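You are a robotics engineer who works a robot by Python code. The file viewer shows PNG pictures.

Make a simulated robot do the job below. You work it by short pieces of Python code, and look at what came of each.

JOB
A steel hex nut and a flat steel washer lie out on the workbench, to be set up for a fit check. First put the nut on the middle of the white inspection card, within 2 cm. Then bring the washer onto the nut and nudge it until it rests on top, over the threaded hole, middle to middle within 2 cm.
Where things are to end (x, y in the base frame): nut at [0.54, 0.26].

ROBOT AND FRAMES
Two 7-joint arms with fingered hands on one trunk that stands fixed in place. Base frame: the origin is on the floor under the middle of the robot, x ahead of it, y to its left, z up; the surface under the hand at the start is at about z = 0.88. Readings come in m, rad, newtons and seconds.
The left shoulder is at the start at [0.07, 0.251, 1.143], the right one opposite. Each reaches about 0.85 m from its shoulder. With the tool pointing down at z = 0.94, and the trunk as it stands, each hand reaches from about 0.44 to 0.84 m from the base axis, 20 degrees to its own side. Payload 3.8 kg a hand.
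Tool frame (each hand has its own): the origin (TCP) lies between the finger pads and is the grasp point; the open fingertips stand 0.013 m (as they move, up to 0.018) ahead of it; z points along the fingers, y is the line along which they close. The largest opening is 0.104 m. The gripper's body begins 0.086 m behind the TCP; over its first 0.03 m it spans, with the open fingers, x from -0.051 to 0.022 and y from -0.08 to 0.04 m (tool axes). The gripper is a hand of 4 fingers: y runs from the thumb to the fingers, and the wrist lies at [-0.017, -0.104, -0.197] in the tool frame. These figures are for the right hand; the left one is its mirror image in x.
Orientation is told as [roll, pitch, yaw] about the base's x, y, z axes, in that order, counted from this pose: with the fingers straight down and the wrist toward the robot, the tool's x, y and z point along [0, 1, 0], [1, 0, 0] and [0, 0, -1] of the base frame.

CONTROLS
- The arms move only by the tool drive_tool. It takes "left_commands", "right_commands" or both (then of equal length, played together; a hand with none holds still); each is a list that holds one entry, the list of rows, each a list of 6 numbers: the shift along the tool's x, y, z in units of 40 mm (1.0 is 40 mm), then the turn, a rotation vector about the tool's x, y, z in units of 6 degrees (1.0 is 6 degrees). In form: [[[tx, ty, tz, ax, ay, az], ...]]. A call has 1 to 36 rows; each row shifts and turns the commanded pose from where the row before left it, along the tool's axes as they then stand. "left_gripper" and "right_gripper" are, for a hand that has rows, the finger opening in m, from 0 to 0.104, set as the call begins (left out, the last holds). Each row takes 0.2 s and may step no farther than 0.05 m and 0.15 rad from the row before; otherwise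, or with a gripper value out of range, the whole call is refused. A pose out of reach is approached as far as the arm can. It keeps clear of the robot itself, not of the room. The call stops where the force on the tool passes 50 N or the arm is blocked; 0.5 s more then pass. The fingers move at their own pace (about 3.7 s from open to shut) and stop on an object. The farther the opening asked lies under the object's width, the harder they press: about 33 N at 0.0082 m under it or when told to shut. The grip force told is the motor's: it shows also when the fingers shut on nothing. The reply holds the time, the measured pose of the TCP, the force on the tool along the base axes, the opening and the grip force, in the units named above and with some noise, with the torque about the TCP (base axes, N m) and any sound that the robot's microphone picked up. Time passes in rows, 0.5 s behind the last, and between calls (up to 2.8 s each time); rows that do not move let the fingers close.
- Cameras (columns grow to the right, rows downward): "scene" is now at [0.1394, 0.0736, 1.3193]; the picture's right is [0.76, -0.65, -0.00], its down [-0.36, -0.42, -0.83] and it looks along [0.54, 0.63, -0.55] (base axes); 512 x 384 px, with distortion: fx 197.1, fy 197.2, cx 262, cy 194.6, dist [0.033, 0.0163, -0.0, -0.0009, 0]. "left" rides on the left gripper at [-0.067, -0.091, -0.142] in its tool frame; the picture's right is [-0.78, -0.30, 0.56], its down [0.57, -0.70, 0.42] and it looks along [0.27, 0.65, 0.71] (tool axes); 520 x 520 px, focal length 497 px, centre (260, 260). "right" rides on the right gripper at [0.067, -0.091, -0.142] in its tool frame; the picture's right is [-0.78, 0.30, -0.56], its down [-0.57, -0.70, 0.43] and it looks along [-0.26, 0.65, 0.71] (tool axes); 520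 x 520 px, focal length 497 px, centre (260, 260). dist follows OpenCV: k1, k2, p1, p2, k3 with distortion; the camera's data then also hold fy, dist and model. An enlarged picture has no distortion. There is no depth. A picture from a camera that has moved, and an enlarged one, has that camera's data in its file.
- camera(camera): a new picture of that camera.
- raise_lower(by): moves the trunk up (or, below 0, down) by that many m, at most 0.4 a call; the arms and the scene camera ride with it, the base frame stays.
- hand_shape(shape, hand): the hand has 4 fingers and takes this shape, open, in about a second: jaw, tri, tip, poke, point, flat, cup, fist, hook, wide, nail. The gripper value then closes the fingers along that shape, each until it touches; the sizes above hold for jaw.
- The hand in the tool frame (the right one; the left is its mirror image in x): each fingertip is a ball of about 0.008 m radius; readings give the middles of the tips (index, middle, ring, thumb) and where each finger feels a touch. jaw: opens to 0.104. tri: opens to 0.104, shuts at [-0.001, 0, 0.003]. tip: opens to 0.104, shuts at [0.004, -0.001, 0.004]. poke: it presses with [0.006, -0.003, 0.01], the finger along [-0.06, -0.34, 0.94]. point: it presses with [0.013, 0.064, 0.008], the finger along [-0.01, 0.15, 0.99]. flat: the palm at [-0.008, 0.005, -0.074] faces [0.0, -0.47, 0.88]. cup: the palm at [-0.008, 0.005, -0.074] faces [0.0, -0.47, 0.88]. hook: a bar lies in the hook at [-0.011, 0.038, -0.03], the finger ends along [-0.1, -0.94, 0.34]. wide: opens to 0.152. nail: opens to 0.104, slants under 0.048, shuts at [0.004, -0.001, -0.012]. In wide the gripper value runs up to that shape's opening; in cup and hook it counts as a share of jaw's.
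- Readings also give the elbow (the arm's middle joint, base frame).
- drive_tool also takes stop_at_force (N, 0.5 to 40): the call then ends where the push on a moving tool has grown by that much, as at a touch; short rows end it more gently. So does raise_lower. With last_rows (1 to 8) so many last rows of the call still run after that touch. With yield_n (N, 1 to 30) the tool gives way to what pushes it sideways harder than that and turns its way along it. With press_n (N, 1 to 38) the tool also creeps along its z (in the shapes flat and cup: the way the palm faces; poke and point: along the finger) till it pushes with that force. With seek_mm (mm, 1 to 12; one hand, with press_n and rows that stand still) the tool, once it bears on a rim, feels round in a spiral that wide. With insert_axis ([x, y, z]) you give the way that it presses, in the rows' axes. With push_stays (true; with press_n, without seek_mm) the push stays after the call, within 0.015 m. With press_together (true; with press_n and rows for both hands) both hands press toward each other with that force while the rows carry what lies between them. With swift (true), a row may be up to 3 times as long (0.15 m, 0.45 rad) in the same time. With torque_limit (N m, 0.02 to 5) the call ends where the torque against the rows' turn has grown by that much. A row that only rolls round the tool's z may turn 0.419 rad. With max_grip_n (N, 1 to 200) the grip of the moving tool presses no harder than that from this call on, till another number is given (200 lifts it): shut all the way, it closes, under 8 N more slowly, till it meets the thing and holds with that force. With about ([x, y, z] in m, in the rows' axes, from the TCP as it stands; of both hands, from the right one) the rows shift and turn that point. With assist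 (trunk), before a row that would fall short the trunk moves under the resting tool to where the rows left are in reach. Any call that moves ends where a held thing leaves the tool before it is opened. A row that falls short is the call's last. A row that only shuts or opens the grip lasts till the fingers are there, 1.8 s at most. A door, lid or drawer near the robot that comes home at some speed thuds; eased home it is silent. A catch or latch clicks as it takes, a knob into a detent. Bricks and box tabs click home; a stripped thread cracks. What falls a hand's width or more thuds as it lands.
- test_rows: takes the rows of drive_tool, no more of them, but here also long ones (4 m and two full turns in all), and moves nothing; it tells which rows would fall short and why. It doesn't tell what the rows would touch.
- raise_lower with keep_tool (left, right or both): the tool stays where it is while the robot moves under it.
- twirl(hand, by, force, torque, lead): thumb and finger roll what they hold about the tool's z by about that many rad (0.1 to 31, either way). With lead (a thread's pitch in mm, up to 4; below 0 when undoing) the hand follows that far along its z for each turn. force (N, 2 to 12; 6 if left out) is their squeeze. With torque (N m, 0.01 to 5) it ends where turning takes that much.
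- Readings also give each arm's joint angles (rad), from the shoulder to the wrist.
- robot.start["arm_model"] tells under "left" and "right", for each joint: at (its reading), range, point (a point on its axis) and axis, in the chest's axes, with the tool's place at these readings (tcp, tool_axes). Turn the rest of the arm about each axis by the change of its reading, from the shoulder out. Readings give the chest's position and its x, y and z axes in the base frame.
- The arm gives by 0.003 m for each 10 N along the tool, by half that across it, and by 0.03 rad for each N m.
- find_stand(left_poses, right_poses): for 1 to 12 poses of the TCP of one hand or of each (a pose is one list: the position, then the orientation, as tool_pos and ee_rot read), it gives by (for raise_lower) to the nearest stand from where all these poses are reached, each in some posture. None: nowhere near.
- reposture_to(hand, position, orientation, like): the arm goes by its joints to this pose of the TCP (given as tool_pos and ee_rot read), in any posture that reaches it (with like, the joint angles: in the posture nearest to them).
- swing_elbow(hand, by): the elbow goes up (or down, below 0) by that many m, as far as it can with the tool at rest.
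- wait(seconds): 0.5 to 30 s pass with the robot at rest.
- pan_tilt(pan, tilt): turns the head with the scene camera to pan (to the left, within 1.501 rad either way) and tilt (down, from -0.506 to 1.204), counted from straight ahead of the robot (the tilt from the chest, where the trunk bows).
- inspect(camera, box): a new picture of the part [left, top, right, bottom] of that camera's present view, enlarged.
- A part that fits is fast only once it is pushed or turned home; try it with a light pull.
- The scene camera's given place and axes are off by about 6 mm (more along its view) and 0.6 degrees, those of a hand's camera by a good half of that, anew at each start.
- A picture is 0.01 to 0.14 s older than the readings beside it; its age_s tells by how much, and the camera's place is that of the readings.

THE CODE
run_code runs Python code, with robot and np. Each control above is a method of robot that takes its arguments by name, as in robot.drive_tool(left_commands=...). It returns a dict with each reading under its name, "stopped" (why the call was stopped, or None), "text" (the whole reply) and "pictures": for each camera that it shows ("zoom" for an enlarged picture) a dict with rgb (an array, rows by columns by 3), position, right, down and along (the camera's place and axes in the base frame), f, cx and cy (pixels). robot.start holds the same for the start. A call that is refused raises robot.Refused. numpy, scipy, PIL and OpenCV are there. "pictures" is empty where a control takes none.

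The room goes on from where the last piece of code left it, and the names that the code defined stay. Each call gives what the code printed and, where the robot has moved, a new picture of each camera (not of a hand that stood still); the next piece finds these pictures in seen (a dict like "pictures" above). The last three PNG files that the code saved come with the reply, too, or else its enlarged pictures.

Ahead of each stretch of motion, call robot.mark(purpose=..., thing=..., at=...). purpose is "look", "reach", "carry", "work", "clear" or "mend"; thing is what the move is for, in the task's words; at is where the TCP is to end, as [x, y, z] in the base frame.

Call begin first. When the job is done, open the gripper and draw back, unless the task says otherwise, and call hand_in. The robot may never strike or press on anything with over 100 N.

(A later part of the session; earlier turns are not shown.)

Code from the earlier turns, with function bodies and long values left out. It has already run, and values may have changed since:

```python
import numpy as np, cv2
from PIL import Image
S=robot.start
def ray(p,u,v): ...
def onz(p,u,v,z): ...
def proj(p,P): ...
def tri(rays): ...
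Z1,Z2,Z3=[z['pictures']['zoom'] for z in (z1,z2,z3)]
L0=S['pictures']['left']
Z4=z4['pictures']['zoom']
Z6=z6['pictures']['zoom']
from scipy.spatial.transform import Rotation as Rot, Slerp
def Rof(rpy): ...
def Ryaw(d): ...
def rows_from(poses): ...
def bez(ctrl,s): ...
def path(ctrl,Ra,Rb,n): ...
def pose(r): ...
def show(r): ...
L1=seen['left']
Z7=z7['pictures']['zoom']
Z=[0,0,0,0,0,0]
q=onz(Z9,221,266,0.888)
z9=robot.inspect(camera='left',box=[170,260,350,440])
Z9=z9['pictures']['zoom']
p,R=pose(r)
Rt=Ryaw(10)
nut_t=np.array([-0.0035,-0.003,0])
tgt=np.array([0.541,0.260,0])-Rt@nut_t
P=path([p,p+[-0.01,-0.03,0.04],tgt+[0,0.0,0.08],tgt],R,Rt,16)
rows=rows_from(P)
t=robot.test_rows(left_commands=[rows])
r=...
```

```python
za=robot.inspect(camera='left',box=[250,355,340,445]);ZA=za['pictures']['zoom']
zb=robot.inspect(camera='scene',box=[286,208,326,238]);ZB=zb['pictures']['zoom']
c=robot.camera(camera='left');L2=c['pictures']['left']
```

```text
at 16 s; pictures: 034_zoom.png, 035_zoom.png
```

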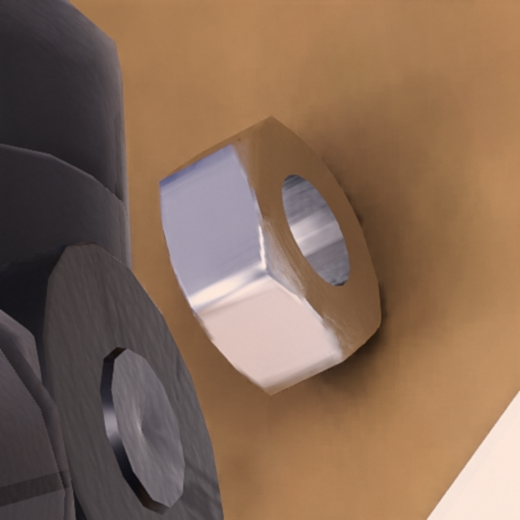

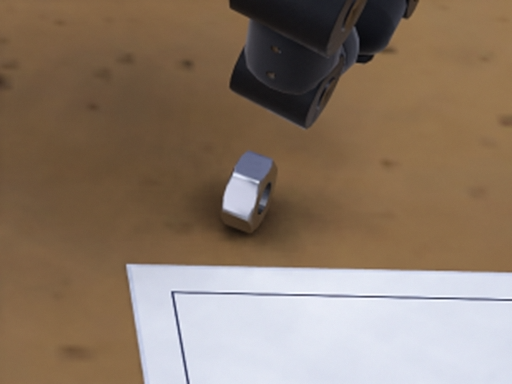

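```python
from scipy.optimize import least_squares
ZT=0.881
pts=[(161,183),(236,147),(268,270),(195,310)]
T=np.array([onz(ZA,u,v,ZT+0.017) for u,v in pts]);print(T,T.mean(0))
for a,b in ((0,3),(1,2),(0,1),(3,2)):
    d=T[a]-T[b];print(np.linalg.norm(d),np.degrees(np.arctan2(d[1],d[0])))
M=np.array([onz(ZA,u,v,ZT+0.0085) for u,v in [(272,116),(343,360),(271,396),(316,230)]]);print(M)
d=M[0]-M[1];print(np.linalg.norm(d),np.degrees(np.arctan2(d[1],d[0])),(M[0]+M[2])/2, np.linalg.norm(M[1]-M[2]))
print('card corners',onz(L2,290,491,ZT+.0005),onz(L2,499,203,ZT+.0005))
p,R=pose(r)
for y in (-25,-35,-45,-55):
    way=[(p,R),([0.555,0.35,0.92],Ryaw(y)),([0.555,0.35,0.877],Ryaw(y)),([0.53,0.275,0.877],Ryaw(y))]
    print(y,robot.test_rows(left_commands=[rows_from(way)])['text'])
```

```text
[[0.5631 0.3488 0.898 ]
 [0.5649 0.3422 0.898 ]
 [0.5556 0.3395 0.898 ]
 [0.5534 0.3457 0.898 ]] [0.5592 0.3441 0.898 ]
0.010145595258568695 17.53170719551338
0.009694675958717255 15.978726102147215
0.0067958891325855895 105.54317605462874
0.006532718824099908 109.4499002045477
[[0.5697 0.3441 0.8895]
 [0.5508 0.3383 0.8895]
 [0.5488 0.3444 0.8895]
 [0.5605 0.3404 0.8895]]
0.01983397337325085 17.098071182766766 [0.5593 0.3442 0.8895] 0.006419782110880763
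card corners [0.5235 0.3527 0.8815] [0.6325 0.249  0.8815]
-25 every row is in reach
left fingertips at the last pose, as now bent (base frame): [[0.531, 0.266, 0.888], [0.532, 0.286, 0.922], [0.537, 0.305, 0.93], [0.521, 0.278, 0.889]]
-35 every row is in reach
left fingertips at the last pose, as now bent (base frame): [[0.529, 0.266, 0.888], [0.533, 0.286, 0.922], [0.542, 0.303, 0.93], [0.522, 0.279, 0.889]]
-45 every row is in reach
left fingertips at the last pose, as now bent (base frame): [[0.528, 0.266, 0.888], [0.535, 0.285, 0.922], [0.547, 0.301, 0.93], [0.523, 0.281, 0.889]]
-55 every row is in reach
left fingertips at the last pose, as now bent (base frame): [[0.526, 0.267, 0.888], [0.537, 0.284, 0.922], [0.551, 0.297, 0.93], [0.524, 0.282, 0.889]]
at 16 s; pictures: scene
```

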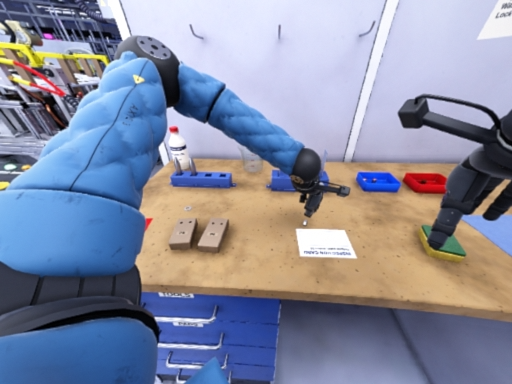

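```python
def ease(x): 
    x=min(max(x,0),1);return 0.5-0.5*np.cos(np.pi*x)
def trap(x,a=0.25):
    x=min(max(x,0),1);v=1/(1-a)
    if x<a: return v*x*x/(2*a)
    if x>1-a: return 1-v*(1-x)**2/(2*a)
    return v*(x-a/2)
p,R=pose(r)
Rt=Ryaw(-57)
NUT=np.array([0.5598,0.3435,0.8895])
tgt=NUT-Rt@np.array([-0.004,-0.0015,0]);tgt[2]=0.884
robot.mark(purpose='mend',thing='steel hex nut',at=[float(tgt[0]),float(tgt[1]),0.877])
sl=Slerp([0,1],Rot.from_matrix([R,Rt]))
P=[]
n=19
for i in range(n+1):
    q=p+(tgt-p)*ease(i/11)
    q[2]=p[2]+(tgt[2]-p[2])*ease((i-3)/(n-3))
    P.append((q,sl(trap(i/14)).as_matrix()))
rows=rows_from(P)
print([round(q[0][2],3) for q in P])
t=robot.test_rows(left_commands=[rows]);print(t['text'])
if 'every row is in reach' in t['text']:
    r=robot.drive_tool(left_commands=[rows],left_gripper=0.028);show(r);print(tgt)
    z9=robot.inspect(camera='left',box=[170,260,350,440]);Z9=z9['pictures']['zoom']
    zb=robot.inspect(camera='scene',box=[281,203,331,241]);ZB=zb['pictures']['zoom']
```

```text
[np.float64(0.938), np.float64(0.938), np.float64(0.938), np.float64(0.938), np.float64(0.938), np.float64(0.936), np.float64(0.934), np.float64(0.93), np.float64(0.926), np.float64(0.921), np.float64(0.916), np.float64(0.911), np.float64(0.906), np.float64(0.901), np.float64(0.896), np.float64(0.892), np.float64(0.889), np.float64(0.886), np.float64(0.885), np.float64(0.884)]
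every row is in reach
left fingertips at the last pose, as now bent (base frame): [[0.56, 0.336, 0.895], [0.572, 0.353, 0.929], [0.586, 0.366, 0.937], [0.558, 0.352, 0.896]]
time_s: 19.5
left_tool_pos: [0.5637, 0.3453, 0.8835]
left_ee_rot: [-0.002, -0.004, -0.994]
left_force: [-0.1, 0.7, -0.4]
left_wrist_torque: [0.0, 0.0, 0.02]
left_width: 0.0277
left_grasp_force: 0.0
left_shape: nail
left_fingertips: [[-0.0092, 0.021, -0.0108], [0.011, -0.004, -0.0448], [0.03, -0.0073, -0.0541], [-0.0005, -0.0235, -0.0128]]
left_joint angles: [-1.047, 2.122, 0.799, 1.524, 2.398, -0.688, -0.99]
left_elbow: [0.2509, 0.5142, 1.1942]
left joints allow a turn about the tool's z of: [0.873, -0.698]
trunk travel left (down, up): [-0.296, 0.46]
chest position: [0.0539, 0.0006, 1.1457]
chest axes: [[0.9907, -0.0002, -0.136], [0.0, 1.0, -0.0015], [0.136, 0.0015, 0.9907]]
head pan, tilt: [0.862, 0.581]
[0.564  0.3444 0.884 ]
at 20 s; pictures: scene, left, 044_zoom.png, 045_zoom.png
```

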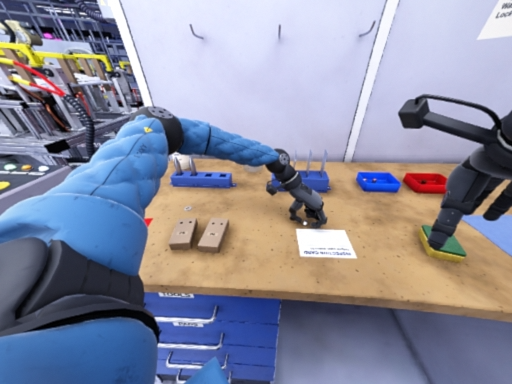

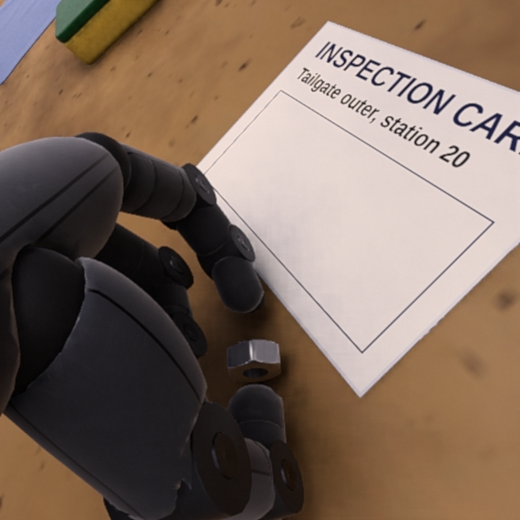

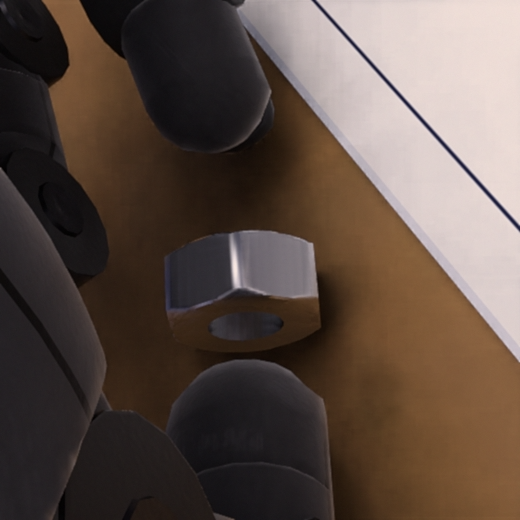

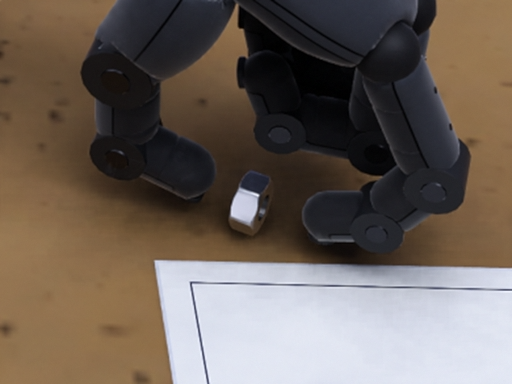

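```python
p,R=pose(r)
pts9=[(165,256),(236,233),(238,291),(166,309)]
T=np.array([onz(Z9,u,v,ZT+0.017) for u,v in pts9]);print(T,T.mean(0),R.T@(T.mean(0)-p))
c9=np.mean(pts9,0);cA=np.mean(pts,0)
print(tri([ray(Z9,*c9),ray(ZA,*cA)]))
for t in r['left_fingertips']: print(proj(Z9,p+R@np.array(t)),proj(ZB,p+R@np.array(t)))
print(proj(ZB,T.mean(0)))
L3=seen['left']
print('card corners',onz(L3,360,396,ZT+.0005),onz(L3,328,21,ZT+.0005))
zb=robot.inspect(camera='scene',box=[288,211,328,233]);ZB2=zb['pictures']['zoom']
im=ZB2['rgb'].astype(float)/255
Image.fromarray((im**0.5*255).astype('uint8')).resize((1024,int(1024*im.shape[0]/im.shape[1])),Image.LANCZOS).save('a.png')
```

```text
[[0.5685 0.3462 0.898 ]
 [0.5586 0.3434 0.898 ]
 [0.5568 0.3502 0.898 ]
 [0.5666 0.3525 0.898 ]] [0.5626 0.3481 0.898 ] [ 0.0006 -0.0028 -0.0145]
(array([0.5618, 0.3469, 0.8959]), [np.float64(0.0021439956549728282), np.float64(0.0021439956549728382)])
[226.8936  83.9868] [332.4684 221.3425]
[-50.0168 248.5421] [270.8201  83.2828]
[-249.8437  348.1924] [269.6771  23.1085]
[269.7332 431.6992] [193.5524 172.9976]
[259.7878 178.5269]
card corners [0.5259 0.3558 0.8815] [0.5626 0.173  0.8815]
at 20 s; pictures: a.png
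```

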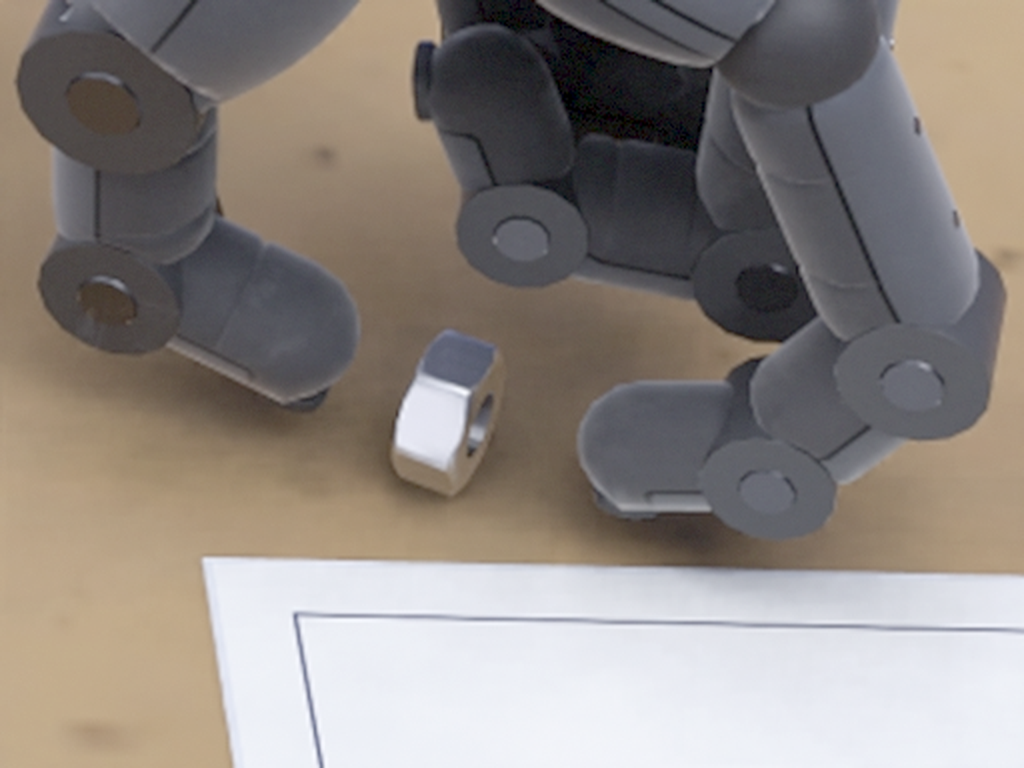

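```python
import os
print(sorted(os.listdir('.')))
im=Image.open([f for f in sorted(os.listdir('.')) if 'left' in f][-1]);print(im.info)
```

```text
['.link', '.mark', '.new', '.shown', 'a.png', 'b.png', 'now.json', 'pics', 'printed.txt']
Traceback (most recent call last):
  File "code19", line 4, in <module>
    im=Image.open([f for f in sorted(os.listdir('.')) if 'left' in f][-1]);print(im.info)
                  ~~~~~~~~~~~~~~~~~~~~~~~~~~~~~~~~~~~~~~~~~~~~~~~~~~~^^^^
IndexError: list index out of range
at 20 s; pictures: none, as the robot has not moved
```

```python
fs=sorted(f for f in os.listdir('pics') if f.endswith('.png'));print(fs)
im=Image.open('pics/'+[f for f in fs if 'left' in f][-1]);print(im.info)
```

```text
['000_left.png', '000_right.png', '000_scene.png', '001_left.png', '001_right.png', '001_scene.png', '002_zoom.png', '003_zoom.png', '004_zoom.png', '005_zoom.png', '006_zoom.png', '007_zoom.png', '009_left.png', '009_right.png', '009_scene.png', '012_left.png', '012_right.png', '012_scene.png', '013_zoom.png', '014_zoom.png', '015_zoom.png', '017_zoom.png', '018_zoom.png', '019_left.png', '019_right.png', '019_scene.png', '021_left.png', '021_right.png', '021_scene.png', '023_left.png', '023_right.png', '023_scene.png', '025_zoom.png', '026_left.png', '026_right.png', '026_scene.png', '028_zoom.png', '029_left.png', '029_right.png', '029_scene.png', '032_zoom.png', '033_left.png', '033_right.png', '033_scene.png', '034_zoom.png', '035_zoom.png', '036_left.png', '041_left.png', '041_right.png', '041_scene.png', '044_zoom.png', '045_zoom.png', '046_left.png', '046_right.png', '046_scene.png', '047_zoom.png']
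{}
at 20 s; pictures: none, as the robot has not moved
```

```python
p,R=pose(r)
def camR(c): return np.array([c['right'],c['down'],c['along']]).T
Rc0=R.T@camR(L3);tc0=R.T@(L3['position']-p);print(Rc0,tc0)
p0,Rs=pose(S);print(Rs.T@camR(L0),Rs.T@(L0['position']-p0))
views={'000':(S['left_tool_pos'],S['left_ee_rot']),
'012':([0.5931,0.4705,0.9571],[-0.001,0.003,0.747]),
'019':([0.6039,0.481,0.8886],[-0.001,-0.002,0.766]),
'023':([0.6054,0.4816,0.8758],[-0.001,-0.002,0.766]),
'029':([0.6051,0.4809,0.9054],[-0.001,-0.002,0.766]),
'036':([0.5605,0.3322,0.9381],[0.005,-0.005,0.4]),
'046':(r['left_tool_pos'],r['left_ee_rot'])}
for k,(a,b) in views.items():
    im=Image.open(f'pics/{k}_left.png');im.load();print(k,getattr(im,'text',None))
for LL,k in ((L1,'012'),(L2,'036')):
    a,b=views[k];Rk=Rof(b);print(Rk.T@(LL['position']-np.array(a)),Rot.from_matrix(Rc0.T@Rk.T@camR(LL)).as_rotvec())
```

```text
[[-0.7764  0.571   0.2669]
 [-0.2938 -0.7024  0.6483]
 [ 0.5576  0.4249  0.7132]] [-0.0667 -0.09   -0.1419]
[[-0.7771  0.5699  0.267 ]
 [-0.293  -0.7031  0.6479]
 [ 0.5571  0.4251  0.7134]] [-0.0673 -0.09   -0.1403]
000 {}
012 {}
019 {}
023 {}
029 {}
036 {}
046 {}
[-0.0672 -0.0895 -0.1427] [0.0035 0.0004 0.0013]
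[-0.0683 -0.0899 -0.1408] [0.0004 0.0025 0.003 ]
at 20 s; pictures: none, as the robot has not moved
```

```python
def corr(c,x):
    Rc=camR(c);Rn=Rc@Rot.from_rotvec(x[3:6]).as_matrix()
    d=dict(c);d['position']=c['position']+Rc@x[:3];d['right'],d['down'],d['along']=Rn.T
    return d
p1,R1=np.array(views['012'][0]),Rof(views['012'][1])
toolcam=dict(position=np.array([-0.067,-0.0905,-0.142]),right=Rc0[:,0],down=Rc0[:,1],along=Rc0[:,2],f=497.2,cx=260,cy=260)
def full(z,u,v): return np.array([260+(u-z['cx'])*497.2/z['f'],260+(v-z['cy'])*497.2/z['f']])
tipobs=[([-0.0092,0.021,-0.0108],full(Z9,203,88)),([-0.0005,-0.0235,-0.0128],full(Z9,245,435))]
tracks=[(0.0078,[(Z4,250,247.5),(Z7,246.5,249.5)]),
 (0,[(L0,229,282),(L1,229.5,331)]),
 (0.0005,[(L0,484.5,212.5),(L2,290,491),(L3,360,396)]),
 (0.017,[(ZA,*cA),(Z9,*c9)])]
def res(x):
    out=list(x[:3]/0.003)+list(x[3:6]/0.006)+[(x[6])/0.001]
    tc=corr(toolcam,x)
    for t,o in tipobs: out+=list((proj(tc,t)-o)/2.5)
    for h,ob in tracks:
        Q=np.array([onz(corr(c,x),u,v,ZT+x[6]+h) for c,u,v in ob])
        out+=list(((Q-Q.mean(0))[:,:2]/0.0012).ravel())
    return np.array(out)
sol=least_squares(res,np.zeros(7));XC=sol.x;print(XC,sol.fun)
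q=onz(corr(Z9,XC),*c9,ZT+0.017);print(q,R.T@(q-p))
print('card',onz(corr(L3,XC),360,396,ZT+.0005),onz(corr(L3,XC),328,21,ZT+.0005))
# scene camera, relative to the tips
o=np.mean([proj(ZB,p+R@np.array(r['left_fingertips'][i]))-np.array(ob) for i,ob in ((0,(325,216)),(3,(191,173)))],0)
q2=onz(ZB,251+o[0],203+o[1],ZT+0.0085);print(o,R.T@(q2-p))
```

```text
[ 0.0029 -0.0005  0.0031  0.0006 -0.0072  0.0017 -0.0013] [ 0.9716 -0.1795  1.0185  0.0983 -1.1958  0.2765 -1.2778  1.0927  0.1773
  0.7103  1.2299  0.2512  0.5053 -0.2512 -0.5053 -0.4679 -0.4065  0.4679
  0.4065 -0.195  -0.6984  0.1136 -0.3864  0.0814  1.0848 -0.2952 -1.2339
  0.2952  1.2339]
[0.5605 0.3468 0.898 ] [-0.0019 -0.0029 -0.0145]
card [0.5249 0.3542 0.8815] [0.5613 0.175  0.8815]
[5.0104 2.67  ] [-0.0027 -0.0027 -0.006 ]
at 20 s; pictures: none, as the robot has not moved
```

```python
r=robot.drive_tool(left_commands=[[[0.0017/0.08,0,0.0053/0.08,0,0,0]]*2]);print(r['left_tool_pos'],r['left_force'],r.get('left_touch'))
r=robot.drive_tool(left_commands=[[Z]*7],left_gripper=0.0,max_grip_n=5);show(r)
z9=robot.inspect(camera='left',box=[170,260,350,440]);Z9=z9['pictures']['zoom']
zb=robot.inspect(camera='scene',box=[281,203,331,241]);ZB=zb['pictures']['zoom']
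```

```text
[0.5666, 0.345, 0.8782] [0.9, -0.1, -0.4] None
time_s: 23.1
left_tool_pos: [0.5665, 0.3451, 0.8782]
left_ee_rot: [-0.001, -0.004, -0.995]
left_force: [0.3, -0.1, -0.2]
left_mean force: [0.03, 0.03, -0.02]
left_wrist_torque: [-0.02, -0.01, 0.02]
left_width: 0.002
left_grasp_force: 3.0
left_shape: nail
left_fingertips: [[-0.0079, 0.0054, -0.0124], [0.0117, -0.0029, -0.0516], [0.0305, -0.0064, -0.0601], [0.0004, -0.0139, -0.0133]]
left_touch: [[-0.0045, -0.0002, -0.0085], -, -, [-0.0031, -0.0088, -0.0087]]
left_joint angles: [-1.066, 2.128, 0.806, 1.51, 2.405, -0.682, -1.004]
left_elbow: [0.2533, 0.5115, 1.197]
left joints allow a turn about the tool's z of: [0.698, -0.698]
trunk travel left (down, up): [-0.296, 0.46]
chest position: [0.0538, 0.0006, 1.1457]
chest axes: [[0.9907, -0.0002, -0.1359], [0.0, 1.0, -0.0015], [0.1359, 0.0015, 0.9907]]
head pan, tilt: [0.862, 0.581]
at 23 s; pictures: scene, left, 050_zoom.png, 051_zoom.png
```

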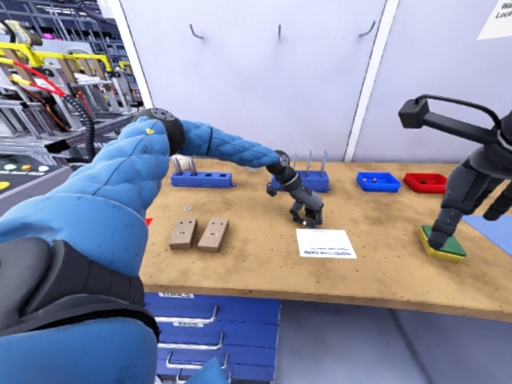

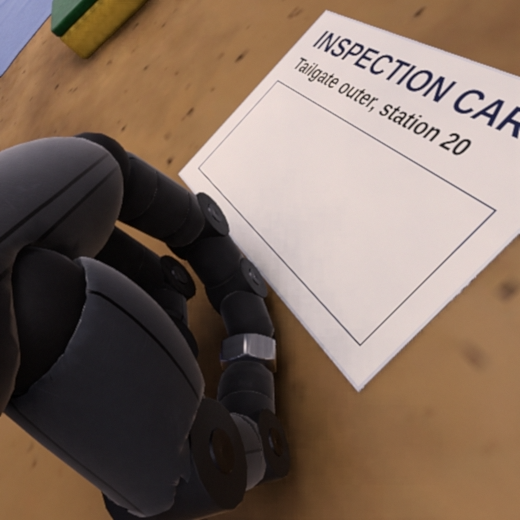

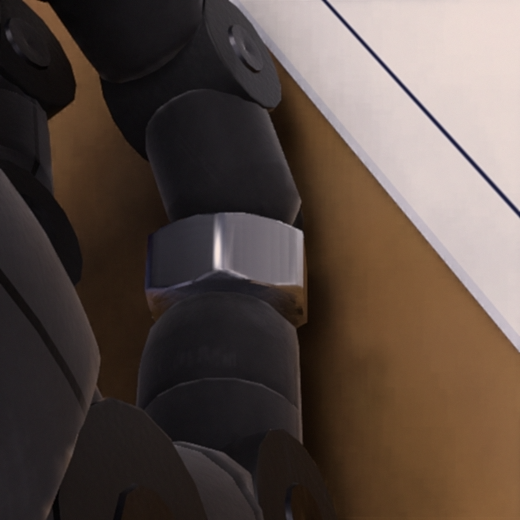

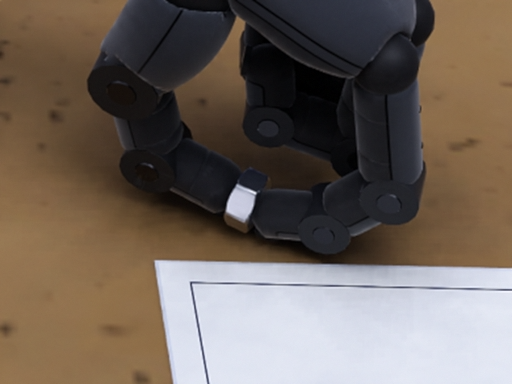

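```python
p,R=pose(r)
tgt=np.array([0.546,0.2503,0])-R@np.array([-0.0038,-0.0045,0]);tgt[2]=0.8802
robot.mark(purpose='carry',thing='steel hex nut',at=[float(x) for x in tgt])
P=path([p,p+[0,0,0.022],tgt+[0,0.0,0.022],tgt],R,R,12)
r=robot.drive_tool(left_commands=[rows_from(P)+[Z]*2]);show(r);print(tgt)
z9=robot.inspect(camera='left',box=[170,260,350,440]);Z9=z9['pictures']['zoom']
zb=robot.inspect(camera='scene',box=[300,220,355,261]);ZB=zb['pictures']['zoom']
```

```text
time_s: 26.0
left_tool_pos: [0.5516, 0.2486, 0.8793]
left_ee_rot: [-0.002, -0.006, -0.993]
left_force: [0.1, -0.4, 0.0]
left_mean force: [0.15, -0.29, -0.09]
left_wrist_torque: [-0.01, 0.0, 0.0]
left_width: 0.002
left_grasp_force: 2.7
left_shape: nail
left_fingertips: [[-0.0079, 0.0054, -0.0124], [0.0117, -0.0029, -0.0516], [0.0305, -0.0064, -0.0601], [0.0004, -0.0139, -0.0133]]
left_touch: [[-0.0042, -0.0005, -0.0086], -, -, [-0.0029, -0.0088, -0.0091]]
left_joint angles: [-0.983, 2.281, 0.705, 1.721, 2.281, -0.459, -0.684]
left_elbow: [0.2815, 0.4803, 1.2238]
left joints allow a turn about the tool's z of: [0.873, -0.349]
trunk travel left (down, up): [-0.296, 0.46]
chest position: [0.0538, 0.0003, 1.1457]
chest axes: [[0.9907, -0.0002, -0.136], [0.0, 1.0, -0.0012], [0.136, 0.0012, 0.9907]]
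head pan, tilt: [0.862, 0.581]
[0.5516 0.2486 0.8802]
at 26 s; pictures: scene, left, 054_zoom.png, 055_zoom.png
```

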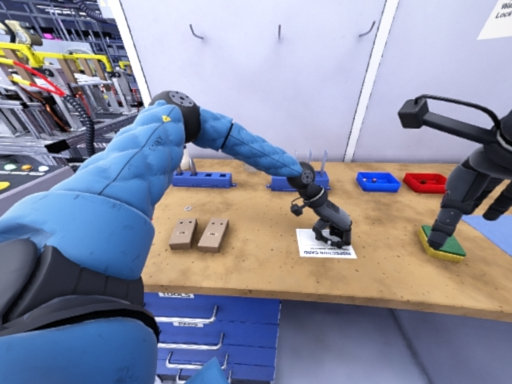

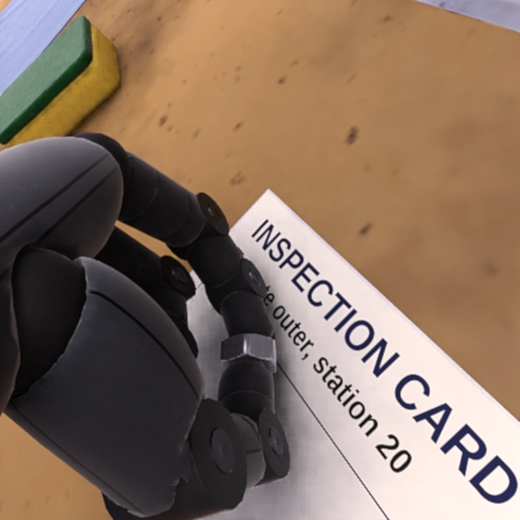

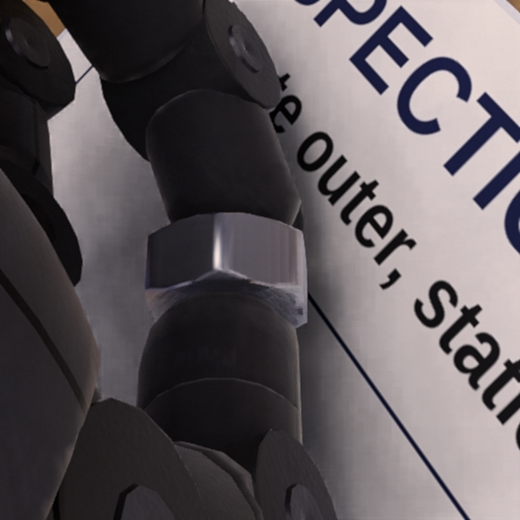

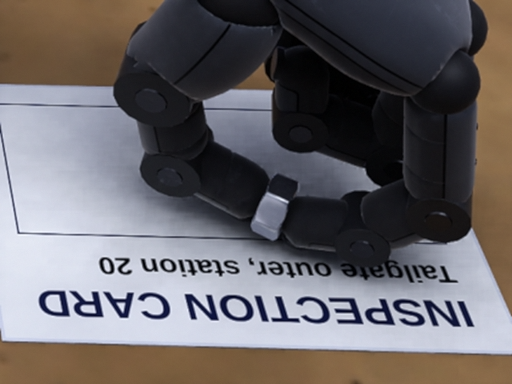

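```python
p,R=pose(r)
robot.mark(purpose='mend',thing='steel hex nut',at=[0.544,0.274,0.886])
r=robot.drive_tool(left_commands=[[[0,0,0.0006/0.04,0,0,0]]+[Z]*3+[[0,0,-0.0024/0.04,0,0,0]]*3],left_gripper=0.034);show(r)
z9=robot.inspect(camera='left',box=[170,260,350,440]);Z9=z9['pictures']['zoom']
zb=robot.inspect(camera='scene',box=[300,220,355,261]);ZB=zb['pictures']['zoom']
```

```text
time_s: 28.7
left_tool_pos: [0.5515, 0.249, 0.8854]
left_ee_rot: [0.0, -0.004, -0.995]
left_force: [-0.2, 0.7, 0.2]
left_wrist_torque: [-0.02, -0.02, -0.02]
left_width: 0.034
left_grasp_force: 0.0
left_shape: nail
left_fingertips: [[-0.0088, 0.0238, -0.0106], [0.011, -0.0037, -0.0458], [0.0303, -0.0072, -0.054], [-0.0006, -0.0261, -0.0132]]
left_joint angles: [-0.963, 2.278, 0.703, 1.728, 2.279, -0.469, -0.675]
left_elbow: [0.2777, 0.4845, 1.2241]
left joints allow a turn about the tool's z of: [1.047, -0.349]
trunk travel left (down, up): [-0.296, 0.46]
chest position: [0.0538, 0.0003, 1.1457]
chest axes: [[0.9907, -0.0002, -0.1359], [0.0, 1.0, -0.0013], [0.1359, 0.0012, 0.9907]]
head pan, tilt: [0.862, 0.581]
at 29 s; pictures: scene, left, 058_zoom.png, 059_zoom.png
```

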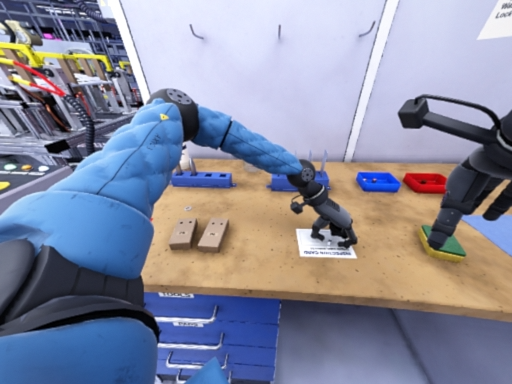

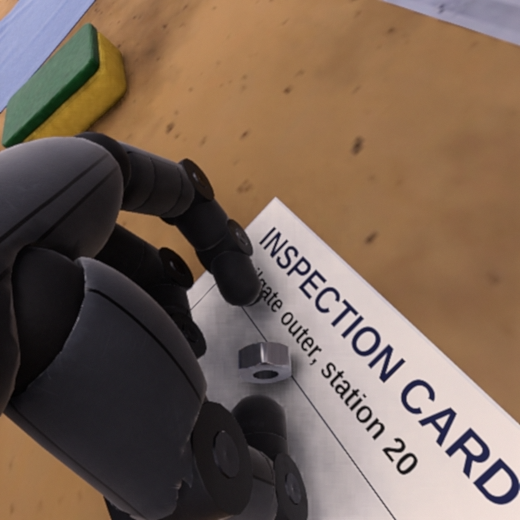

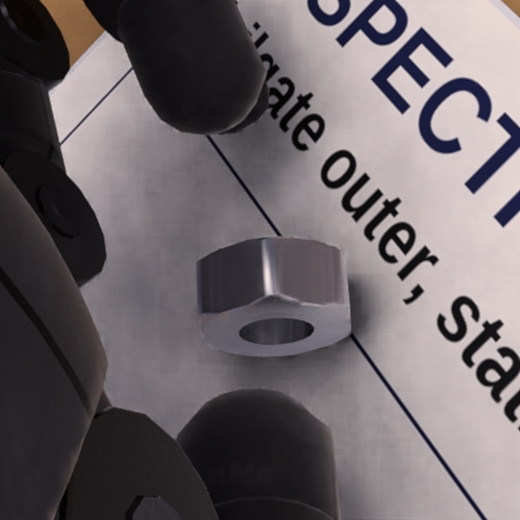

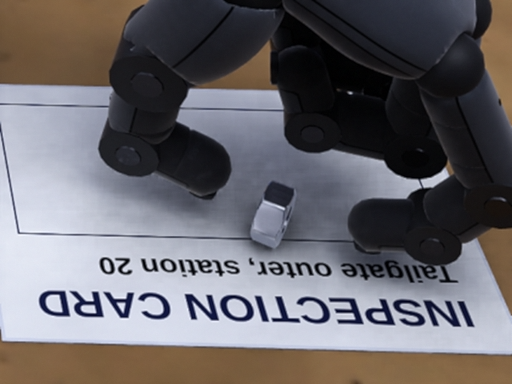

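```python
def T_(x,y,z): return [x/0.04,y/0.04,z/0.04,0,0,0]
rows=[T_(0.0004,-0.005,-0.0003)]*3+[T_(0.0006,-0.0023,0)]*5
r=robot.drive_tool(left_commands=[rows]);show(r)
z9=robot.inspect(camera='left',box=[170,260,350,440]);Z9=z9['pictures']['zoom']
zb=robot.inspect(camera='scene',box=[300,220,355,261]);ZB=zb['pictures']['zoom']
```

```text
time_s: 30.8
left_tool_pos: [0.5399, 0.2747, 0.8871]
left_ee_rot: [-0.003, -0.006, -0.993]
left_force: [1.7, -0.7, 0.2]
left_wrist_torque: [0.0, 0.04, 0.01]
left_width: 0.034
left_grasp_force: 0.2
left_shape: nail
left_fingertips: [[-0.0088, 0.0238, -0.0106], [0.011, -0.0037, -0.0458], [0.0303, -0.0072, -0.054], [-0.0006, -0.0261, -0.0132]]
left_joint angles: [-0.942, 2.196, 0.695, 1.751, 2.264, -0.508, -0.717]
left_elbow: [0.26, 0.4999, 1.2234]
left joints allow a turn about the tool's z of: [1.222, -0.349]
trunk travel left (down, up): [-0.296, 0.46]
chest position: [0.0538, 0.0004, 1.1457]
chest axes: [[0.9907, -0.0002, -0.136], [0.0, 1.0, -0.0013], [0.136, 0.0013, 0.9907]]
head pan, tilt: [0.862, 0.581]
at 31 s; pictures: scene, left, 062_zoom.png, 063_zoom.png
```

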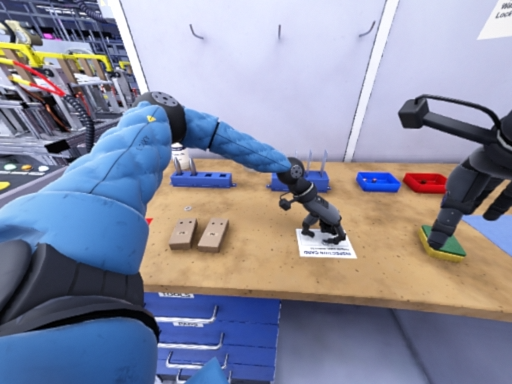

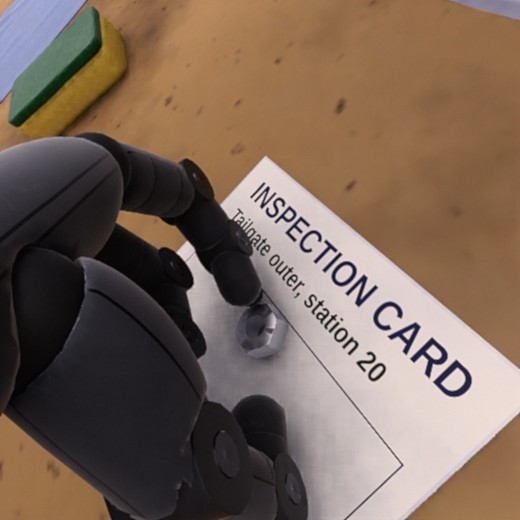

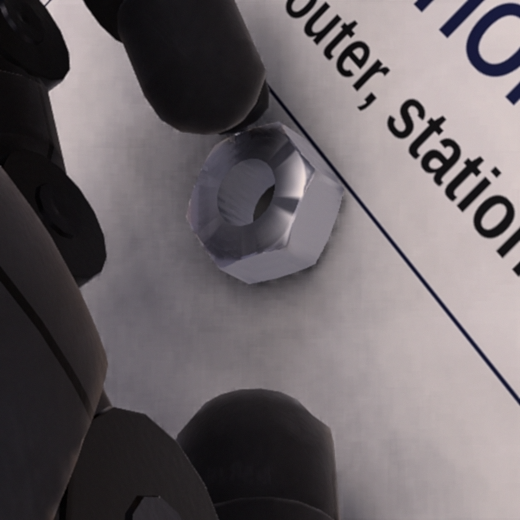

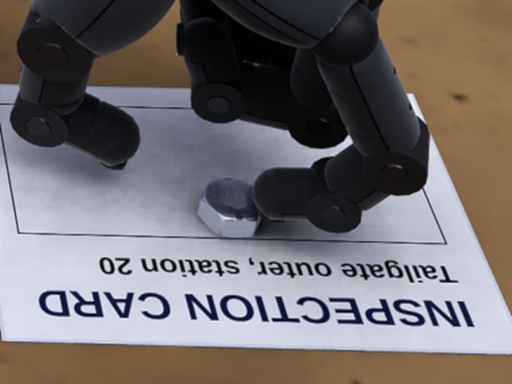

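```python
p,R=pose(r)
ZN=Z9
N1=onz(corr(ZN,XC),246,192,ZT+0.0005+0.008);print('nut',N1)
top=np.array([onz(corr(ZN,XC),u,v,ZT+0.008) for u,v in [(280,123),(315,169),(285,246),(220,270),(186,222),(219,147)]]);c=top.mean(0)
print(c,np.linalg.norm(top-c,axis=1),np.degrees(np.arctan2((top-c)[:,1],(top-c)[:,0])))
print('washer',onz(Z6,254,196,0.8835))
Rw=Rof([0,np.radians(-2.5),0]);print(Rw)
W=np.array([0.306,0.674,0.8835])
tgt=W-Rw@np.array([-0.0045,-0.001,0]);tgt[2]=0.92
ctrl=[p,p+[0,0.01,0.11],tgt+[0.03,-0.05,0.09],tgt]
sl=Slerp([0,1],Rot.from_matrix([R,Rw]))
n=22
P=path(ctrl,R,Rw,n)
P=[(q,sl(ease((i-2)/(n-4))).as_matrix()) for i,(q,_) in enumerate(P)]
print(np.array([q for q,_ in P]))
rows=rows_from(P)
print(robot.test_rows(left_commands=[rows+[T_(0,0,0.044)]])['text'])
```

```text
nut [0.5399 0.2614 0.8895]
[0.5396 0.2617 0.889 ] [0.0098 0.0096 0.0093 0.0098 0.0099 0.0093] [-104.8985 -160.7922  135.789    75.7305   19.5755  -45.818 ]
washer [0.3062 0.68   0.8835]
[[ 0.      0.999   0.0436]
 [ 1.      0.      0.    ]
 [ 0.      0.0436 -0.999 ]]
[[0.5399 0.2747 0.8871]
 [0.5399 0.275  0.8897]
 [0.5393 0.2766 0.8973]
 [0.537  0.2816 0.9089]
 [0.5319 0.2915 0.9224]
 [0.5235 0.3069 0.9356]
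 [0.5123 0.327  0.9475]
 [0.4987 0.3509 0.9577]
 [0.4832 0.3779 0.9659]
 [0.4663 0.4072 0.9722]
 [0.4485 0.438  0.9766]
 [0.4301 0.4695 0.979 ]
 [0.4116 0.5011 0.9795]
 [0.3935 0.532  0.9781]
 [0.3762 0.5615 0.9749]
 [0.36   0.5889 0.9699]
 [0.3455 0.6136 0.9633]
 [0.333  0.6348 0.9552]
 [0.3228 0.652  0.9461]
 [0.3152 0.6647 0.9367]
 [0.3103 0.673  0.9282]
 [0.3078 0.6772 0.9222]
 [0.307  0.6785 0.92  ]]
every row is in reach
left fingertips at the last pose, as now bent (base frame): [[0.334, 0.668, 0.89], [0.304, 0.688, 0.924], [0.301, 0.707, 0.932], [0.284, 0.678, 0.89]]
at 31 s; pictures: scene
```

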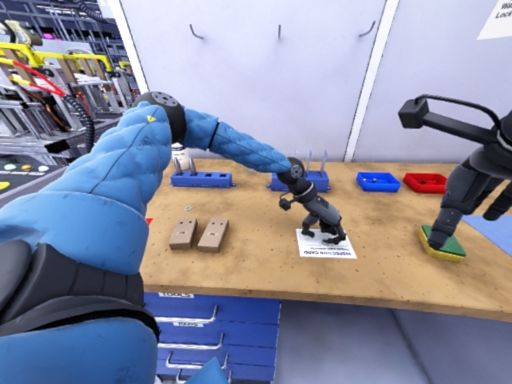

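```python
robot.mark(purpose='reach',thing='flat steel washer',at=[0.307,0.678,0.876])
r=robot.drive_tool(left_commands=[rows]);show(r);print(tgt)
zw=robot.inspect(camera='left',box=[220,270,400,450]);ZW=zw['pictures']['zoom']
zb=robot.inspect(camera='scene',box=[160,180,220,225]);ZB=zb['pictures']['zoom']
zc=robot.inspect(camera='scene',box=[288,218,364,268]);ZC=zc['pictures']['zoom']
```

```text
time_s: 35.4
left_tool_pos: [0.3095, 0.676, 0.9214]
left_ee_rot: [0.006, -0.04, -0.008]
left_force: [0.0, -0.1, 0.1]
left_wrist_torque: [-0.01, -0.02, 0.02]
left_width: 0.0341
left_grasp_force: 0.0
left_shape: nail
left_fingertips: [[-0.0088, 0.0238, -0.0106], [0.011, -0.0037, -0.0458], [0.0303, -0.0072, -0.054], [-0.0006, -0.0261, -0.0132]]
left_joint angles: [-0.298, 0.873, 1.187, 1.681, 1.283, -1.573, -0.545]
left_elbow: [0.0031, 0.5154, 0.9713]
left joints allow a turn about the tool's z of: [1.396, -2.443]
trunk travel left (down, up): [-0.296, 0.46]
chest position: [0.0528, 0.0028, 1.1452]
chest axes: [[0.9908, -0.0003, -0.1351], [0.0, 1.0, -0.002], [0.1351, 0.002, 0.9908]]
head pan, tilt: [0.862, 0.581]
[0.307  0.6785 0.92  ]
at 35 s; pictures: scene, left, 068_zoom.png, 069_zoom.png, 070_zoom.png
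```

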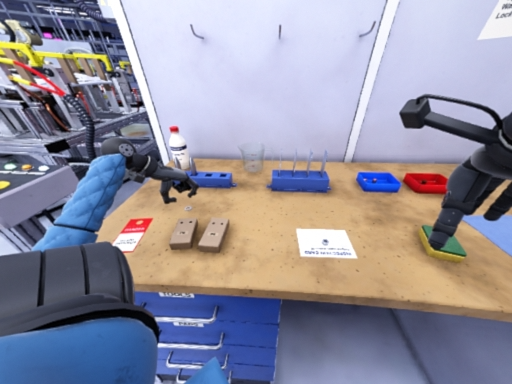

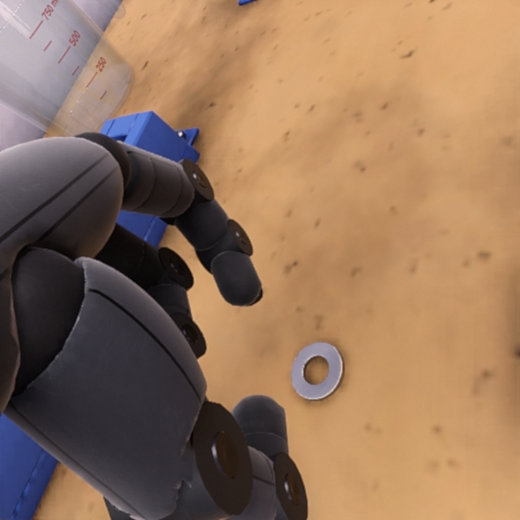

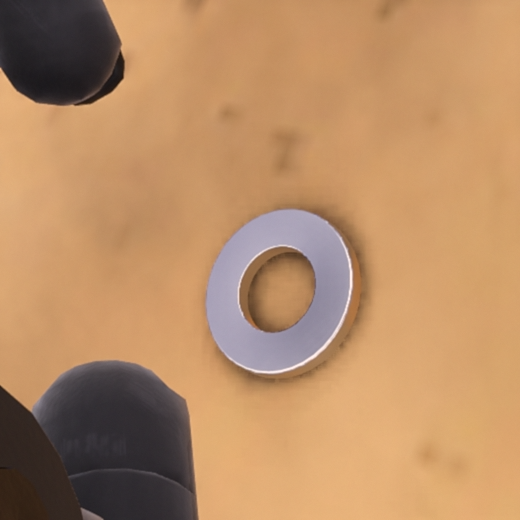

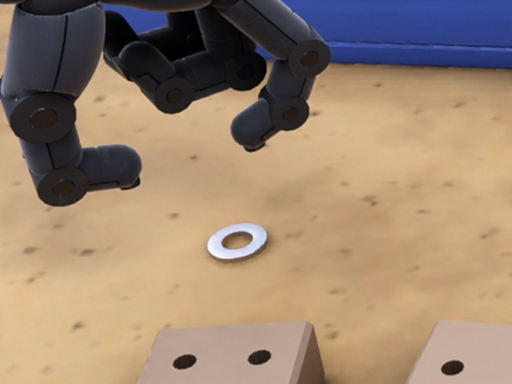

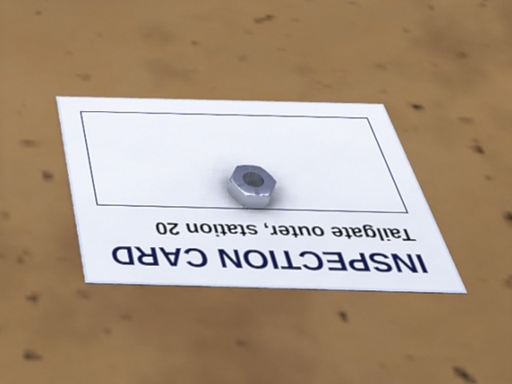

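```python
p,R=pose(r)
sc=seen['scene']
E=[onz(sc,u,v,ZT) for u,v in [(140,284),(300,293),(500,311),(100,232),(165,165)]];print(np.array(E))
d=E[1]-E[0];nrm=np.array([-d[1],d[0],0]);nrm/=np.linalg.norm(nrm)
el=np.array(r['left_elbow']);wr=p+R@np.array([0.017,-0.104,-0.197])
print('elbow past edge',(el-E[0])@nrm,'wrist',wr,(wr-E[0])@nrm)
img=ZW['rgb'].astype(int)
m=((img[...,2]-img[...,0])>0)&(img[...,2]>120)
m[:150]=0;m[:,:195]=0
cs,_=cv2.findContours(m.astype('uint8'),cv2.RETR_CCOMP,cv2.CHAIN_APPROX_NONE)
def fitc(Q):
    A=np.c_[2*Q[:,0],2*Q[:,1],np.ones(len(Q))];s=np.linalg.lstsq(A,(Q[:,:2]**2).sum(1),rcond=None)[0]
    return s[:2],np.sqrt(s[2]+s[0]**2+s[1]**2)
for c in cs:
    if len(c)>100:
        for zz in (0.882,0.8835):
            Q=np.array([onz(corr(ZW,XC),u,v,zz) for u,v in c[:,0]]);cc,rr=fitc(Q);print(zz,cc,2*rr,R.T@(np.r_[cc,zz]-p))
o=[proj(ZB,p+R@np.array(r['left_fingertips'][i]))-np.array(ob) for i,ob in ((0,(251,128)),(3,(121,165)))];print(o);o=np.mean(o,0)
print(onz(ZB,237.5+o[0],240+o[1],0.8835))
print(tri([ray(ZB,237.5+o[0],240+o[1]),ray(corr(ZW,XC),277.5,289)]))
cs4=np.array([onz(ZC,u,v,0.8815) for u,v in [(55,96),(383,104),(467,293),(86,283)]]);print('card mid',cs4.mean(0),'nut',onz(ZC,253,179,0.8895))
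```

```text
[[ 0.103   0.4742  0.881 ]
 [ 0.3705  0.2113  0.881 ]
 [ 0.658  -0.0645  0.881 ]
 [ 0.0586  0.7421  0.881 ]
 [ 0.3702  1.1107  0.881 ]]
elbow past edge -0.040627613757972636 wrist [0.1978 0.6927 1.1142] 0.22233006117578757
0.882 [0.3169 0.6719] 0.02317662663279877 [-0.0043  0.0059  0.0396]
0.8835 [0.3161 0.6714] 0.022975875527808817 [-0.0048  0.0051  0.0381]
0.882 [0.3169 0.672 ] 0.01313945471602293 [-0.0042  0.0059  0.0396]
0.8835 [0.3161 0.6714] 0.013025643500411159 [-0.0048  0.0051  0.0381]
[array([36.5596,  6.022 ]), array([38.5474,  3.9973])]
[0.3171 0.6665 0.8835]
(array([0.3189, 0.6731, 0.8786]), [np.float64(0.00019511945758542807), np.float64(0.00019511945758536584)])
card mid [0.5427 0.2651 0.8815] nut [0.5417 0.2619 0.8895]
at 35 s; pictures: none, as the robot has not moved
```

```python
AM=S['arm_model']['left']
def fk(q,rr):
    Rm=np.eye(3);t=np.zeros(3);pts=[]
    for i in range(7):
        a=np.array(AM['axis'][i]);pt=np.array(AM['point'][i]);pts.append(Rm@pt+t)
        Ri=Rot.from_rotvec(a/np.linalg.norm(a)*(q[i]-AM['at'][i])).as_matrix()
        t=t+Rm@(pt-Ri@pt);Rm=Rm@Ri
    C=np.array(rr['chest axes']).T;c=np.array(rr['chest position'])
    return c+C@(Rm@np.array(AM['tcp'])+t),C@Rm@np.array(AM['tool_axes']).T,np.array([c+C@x for x in pts])
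q=np.array(r['left_joint angles']);a,b,pp=fk(q,r);print(a,pp)
goal=a+[0.007,0,-0.048]
def rs(x):
    a2,b2,_=fk(x,r);return np.r_[(a2-goal)*1000,Rot.from_matrix(b.T@b2).as_rotvec()*300,(x-q)*0.3]
q2=least_squares(rs,q).x;print(q2,fk(q2,r)[2])
zz=robot.inspect(camera='scene',box=[0,120,200,270])
for x in pp[3:]: print(proj(zz['pictures']['zoom'],x))
```

```text
[0.3055 0.676  0.9259] [[0.069  0.1825 1.1434]
 [0.069  0.2515 1.1434]
 [0.043  0.3256 1.087 ]
 [0.0014 0.5161 0.9696]
 [0.0587 0.5889 1.0064]
 [0.1927 0.6918 1.1179]
 [0.2277 0.6919 1.0755]]
[-0.283   0.8112  1.0993  1.6471  1.244  -1.4774 -0.605 ] [[ 0.069   0.1825  1.1434]
 [ 0.069   0.2515  1.1434]
 [ 0.0421  0.3217  1.0825]
 [-0.0006  0.5034  0.9523]
 [ 0.059   0.5791  0.9779]
 [ 0.1997  0.6917  1.0699]
 [ 0.2347  0.6919  1.0275]]
[142.5977 389.959 ]
[200.7854 273.5748]
[297.471   85.2994]
[346.6094 113.2262]
at 35 s; pictures: 072_zoom.png
```

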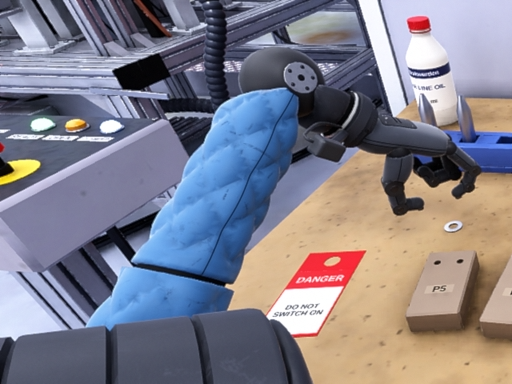

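```python
robot.mark(purpose='reach',thing='flat steel washer',at=[0.317,0.676,0.875])
r=robot.swing_elbow(hand='left',by=0.05);show(r)
zw=robot.inspect(camera='left',box=[220,270,400,450]);ZW=zw['pictures']['zoom']
p,R=pose(r)
def washer_fit(ZW,zs,mask=None):
    img=ZW['rgb'].astype(int)
    m=((img[...,2]-img[...,0])>0)&(img[...,2]>120)
    if mask is not None: m=mask
    cs,_=cv2.findContours(m.astype('uint8'),cv2.RETR_CCOMP,cv2.CHAIN_APPROX_NONE)
    for c in cs:
        if len(c)>150:
            for zz in zs:
                Q=np.array([onz(corr(ZW,XC),u,v,zz) for u,v in c[:,0]]);cc,rr=fitc(Q);print(zz,cc,round(2*rr,4),R.T@(np.r_[cc,zz]-p))
washer_fit(ZW,(0.881,0.8835))
```

```text
time_s: 36.4
left_tool_pos: [0.3073, 0.6775, 0.9225]
left_ee_rot: [0.006, -0.04, -0.008]
left_force: [-0.4, 0.0, 0.3]
left_wrist_torque: [0.07, 0.01, 0.0]
left_width: 0.0341
left_grasp_force: 0.1
left_shape: nail
left_fingertips: [[-0.0088, 0.0238, -0.0106], [0.011, -0.0037, -0.0458], [0.0303, -0.0072, -0.054], [-0.0006, -0.0261, -0.0132]]
left_joint angles: [-0.628, 0.948, 1.237, 1.681, 1.468, -1.346, -0.499]
left_elbow: [-0.0383, 0.5281, 1.0176]
trunk travel left (down, up): [-0.296, 0.46]
chest position: [0.0521, 0.0011, 1.1453]
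chest axes: [[0.9909, -0.0003, -0.1344], [0.0001, 1.0, -0.002], [0.1344, 0.0019, 0.9909]]
head pan, tilt: [0.862, 0.581]
0.881 [0.3179 0.672 ] 0.0234 [-0.0057  0.009   0.0419]
0.8835 [0.3165 0.671 ] 0.0231 [-0.0066  0.0076  0.0393]
0.881 [0.3179 0.672 ] 0.0133 [-0.0057  0.009   0.0419]
0.8835 [0.3165 0.6711] 0.0131 [-0.0066  0.0076  0.0393]
at 36 s; pictures: scene, 074_zoom.png
```

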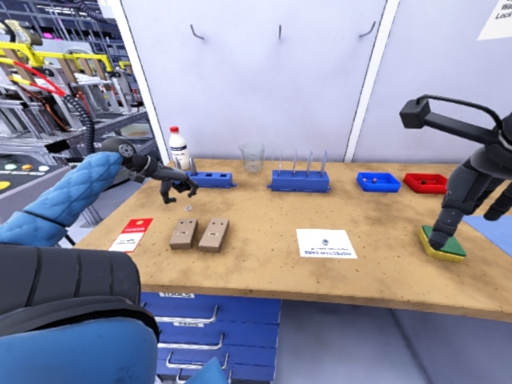

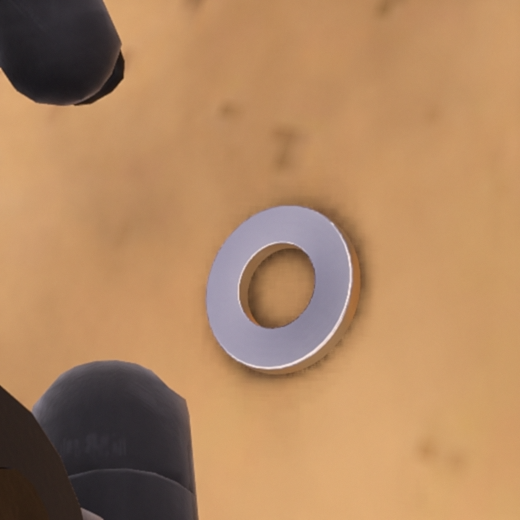

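```python
ZW1=ZW
Rw=Rof([0,np.radians(-2.0),0])
tgt=np.array([0.3172,0.6715,0])-Rw@np.array([-0.0045,-0.0015,0]);tgt[2]=0.884
P=path([p,[tgt[0],tgt[1],0.905],tgt],R,Rw,6)
r=robot.drive_tool(left_commands=[rows_from(P)]);show(r);print(tgt)
p,R=pose(r)
zw=robot.inspect(camera='left',box=[170,260,350,440]);ZW=zw['pictures']['zoom']
zb=robot.inspect(camera='scene',box=[166,190,212,224]);ZB=zb['pictures']['zoom']
washer_fit(ZW,(0.879,0.881,0.8835))
```

```text
time_s: 37.9
left_tool_pos: [0.321, 0.6747, 0.8826]
left_ee_rot: [0.006, -0.038, 0.001]
left_force: [0.6, 0.5, -1.2]
left_wrist_torque: [0.04, 0.02, -0.02]
left_width: 0.0341
left_grasp_force: 0.2
left_shape: nail
left_fingertips: [[-0.0088, 0.0238, -0.0106], [0.011, -0.0037, -0.0458], [0.0303, -0.0072, -0.054], [-0.0006, -0.0261, -0.0132]]
left_joint angles: [-0.613, 0.935, 1.117, 1.658, 1.447, -1.236, -0.51]
left_elbow: [-0.0362, 0.5262, 1.0089]
left joints allow a turn about the tool's z of: [2.443, -3.84]
trunk travel left (down, up): [-0.296, 0.46]
chest position: [0.0523, 0.0012, 1.1451]
chest axes: [[0.9909, -0.0003, -0.1347], [0.0, 1.0, -0.002], [0.1347, 0.002, 0.9909]]
head pan, tilt: [0.862, 0.581]
[0.3187 0.676  0.884 ]
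at 38 s; pictures: scene, left, 077_zoom.png, 078_zoom.png
```

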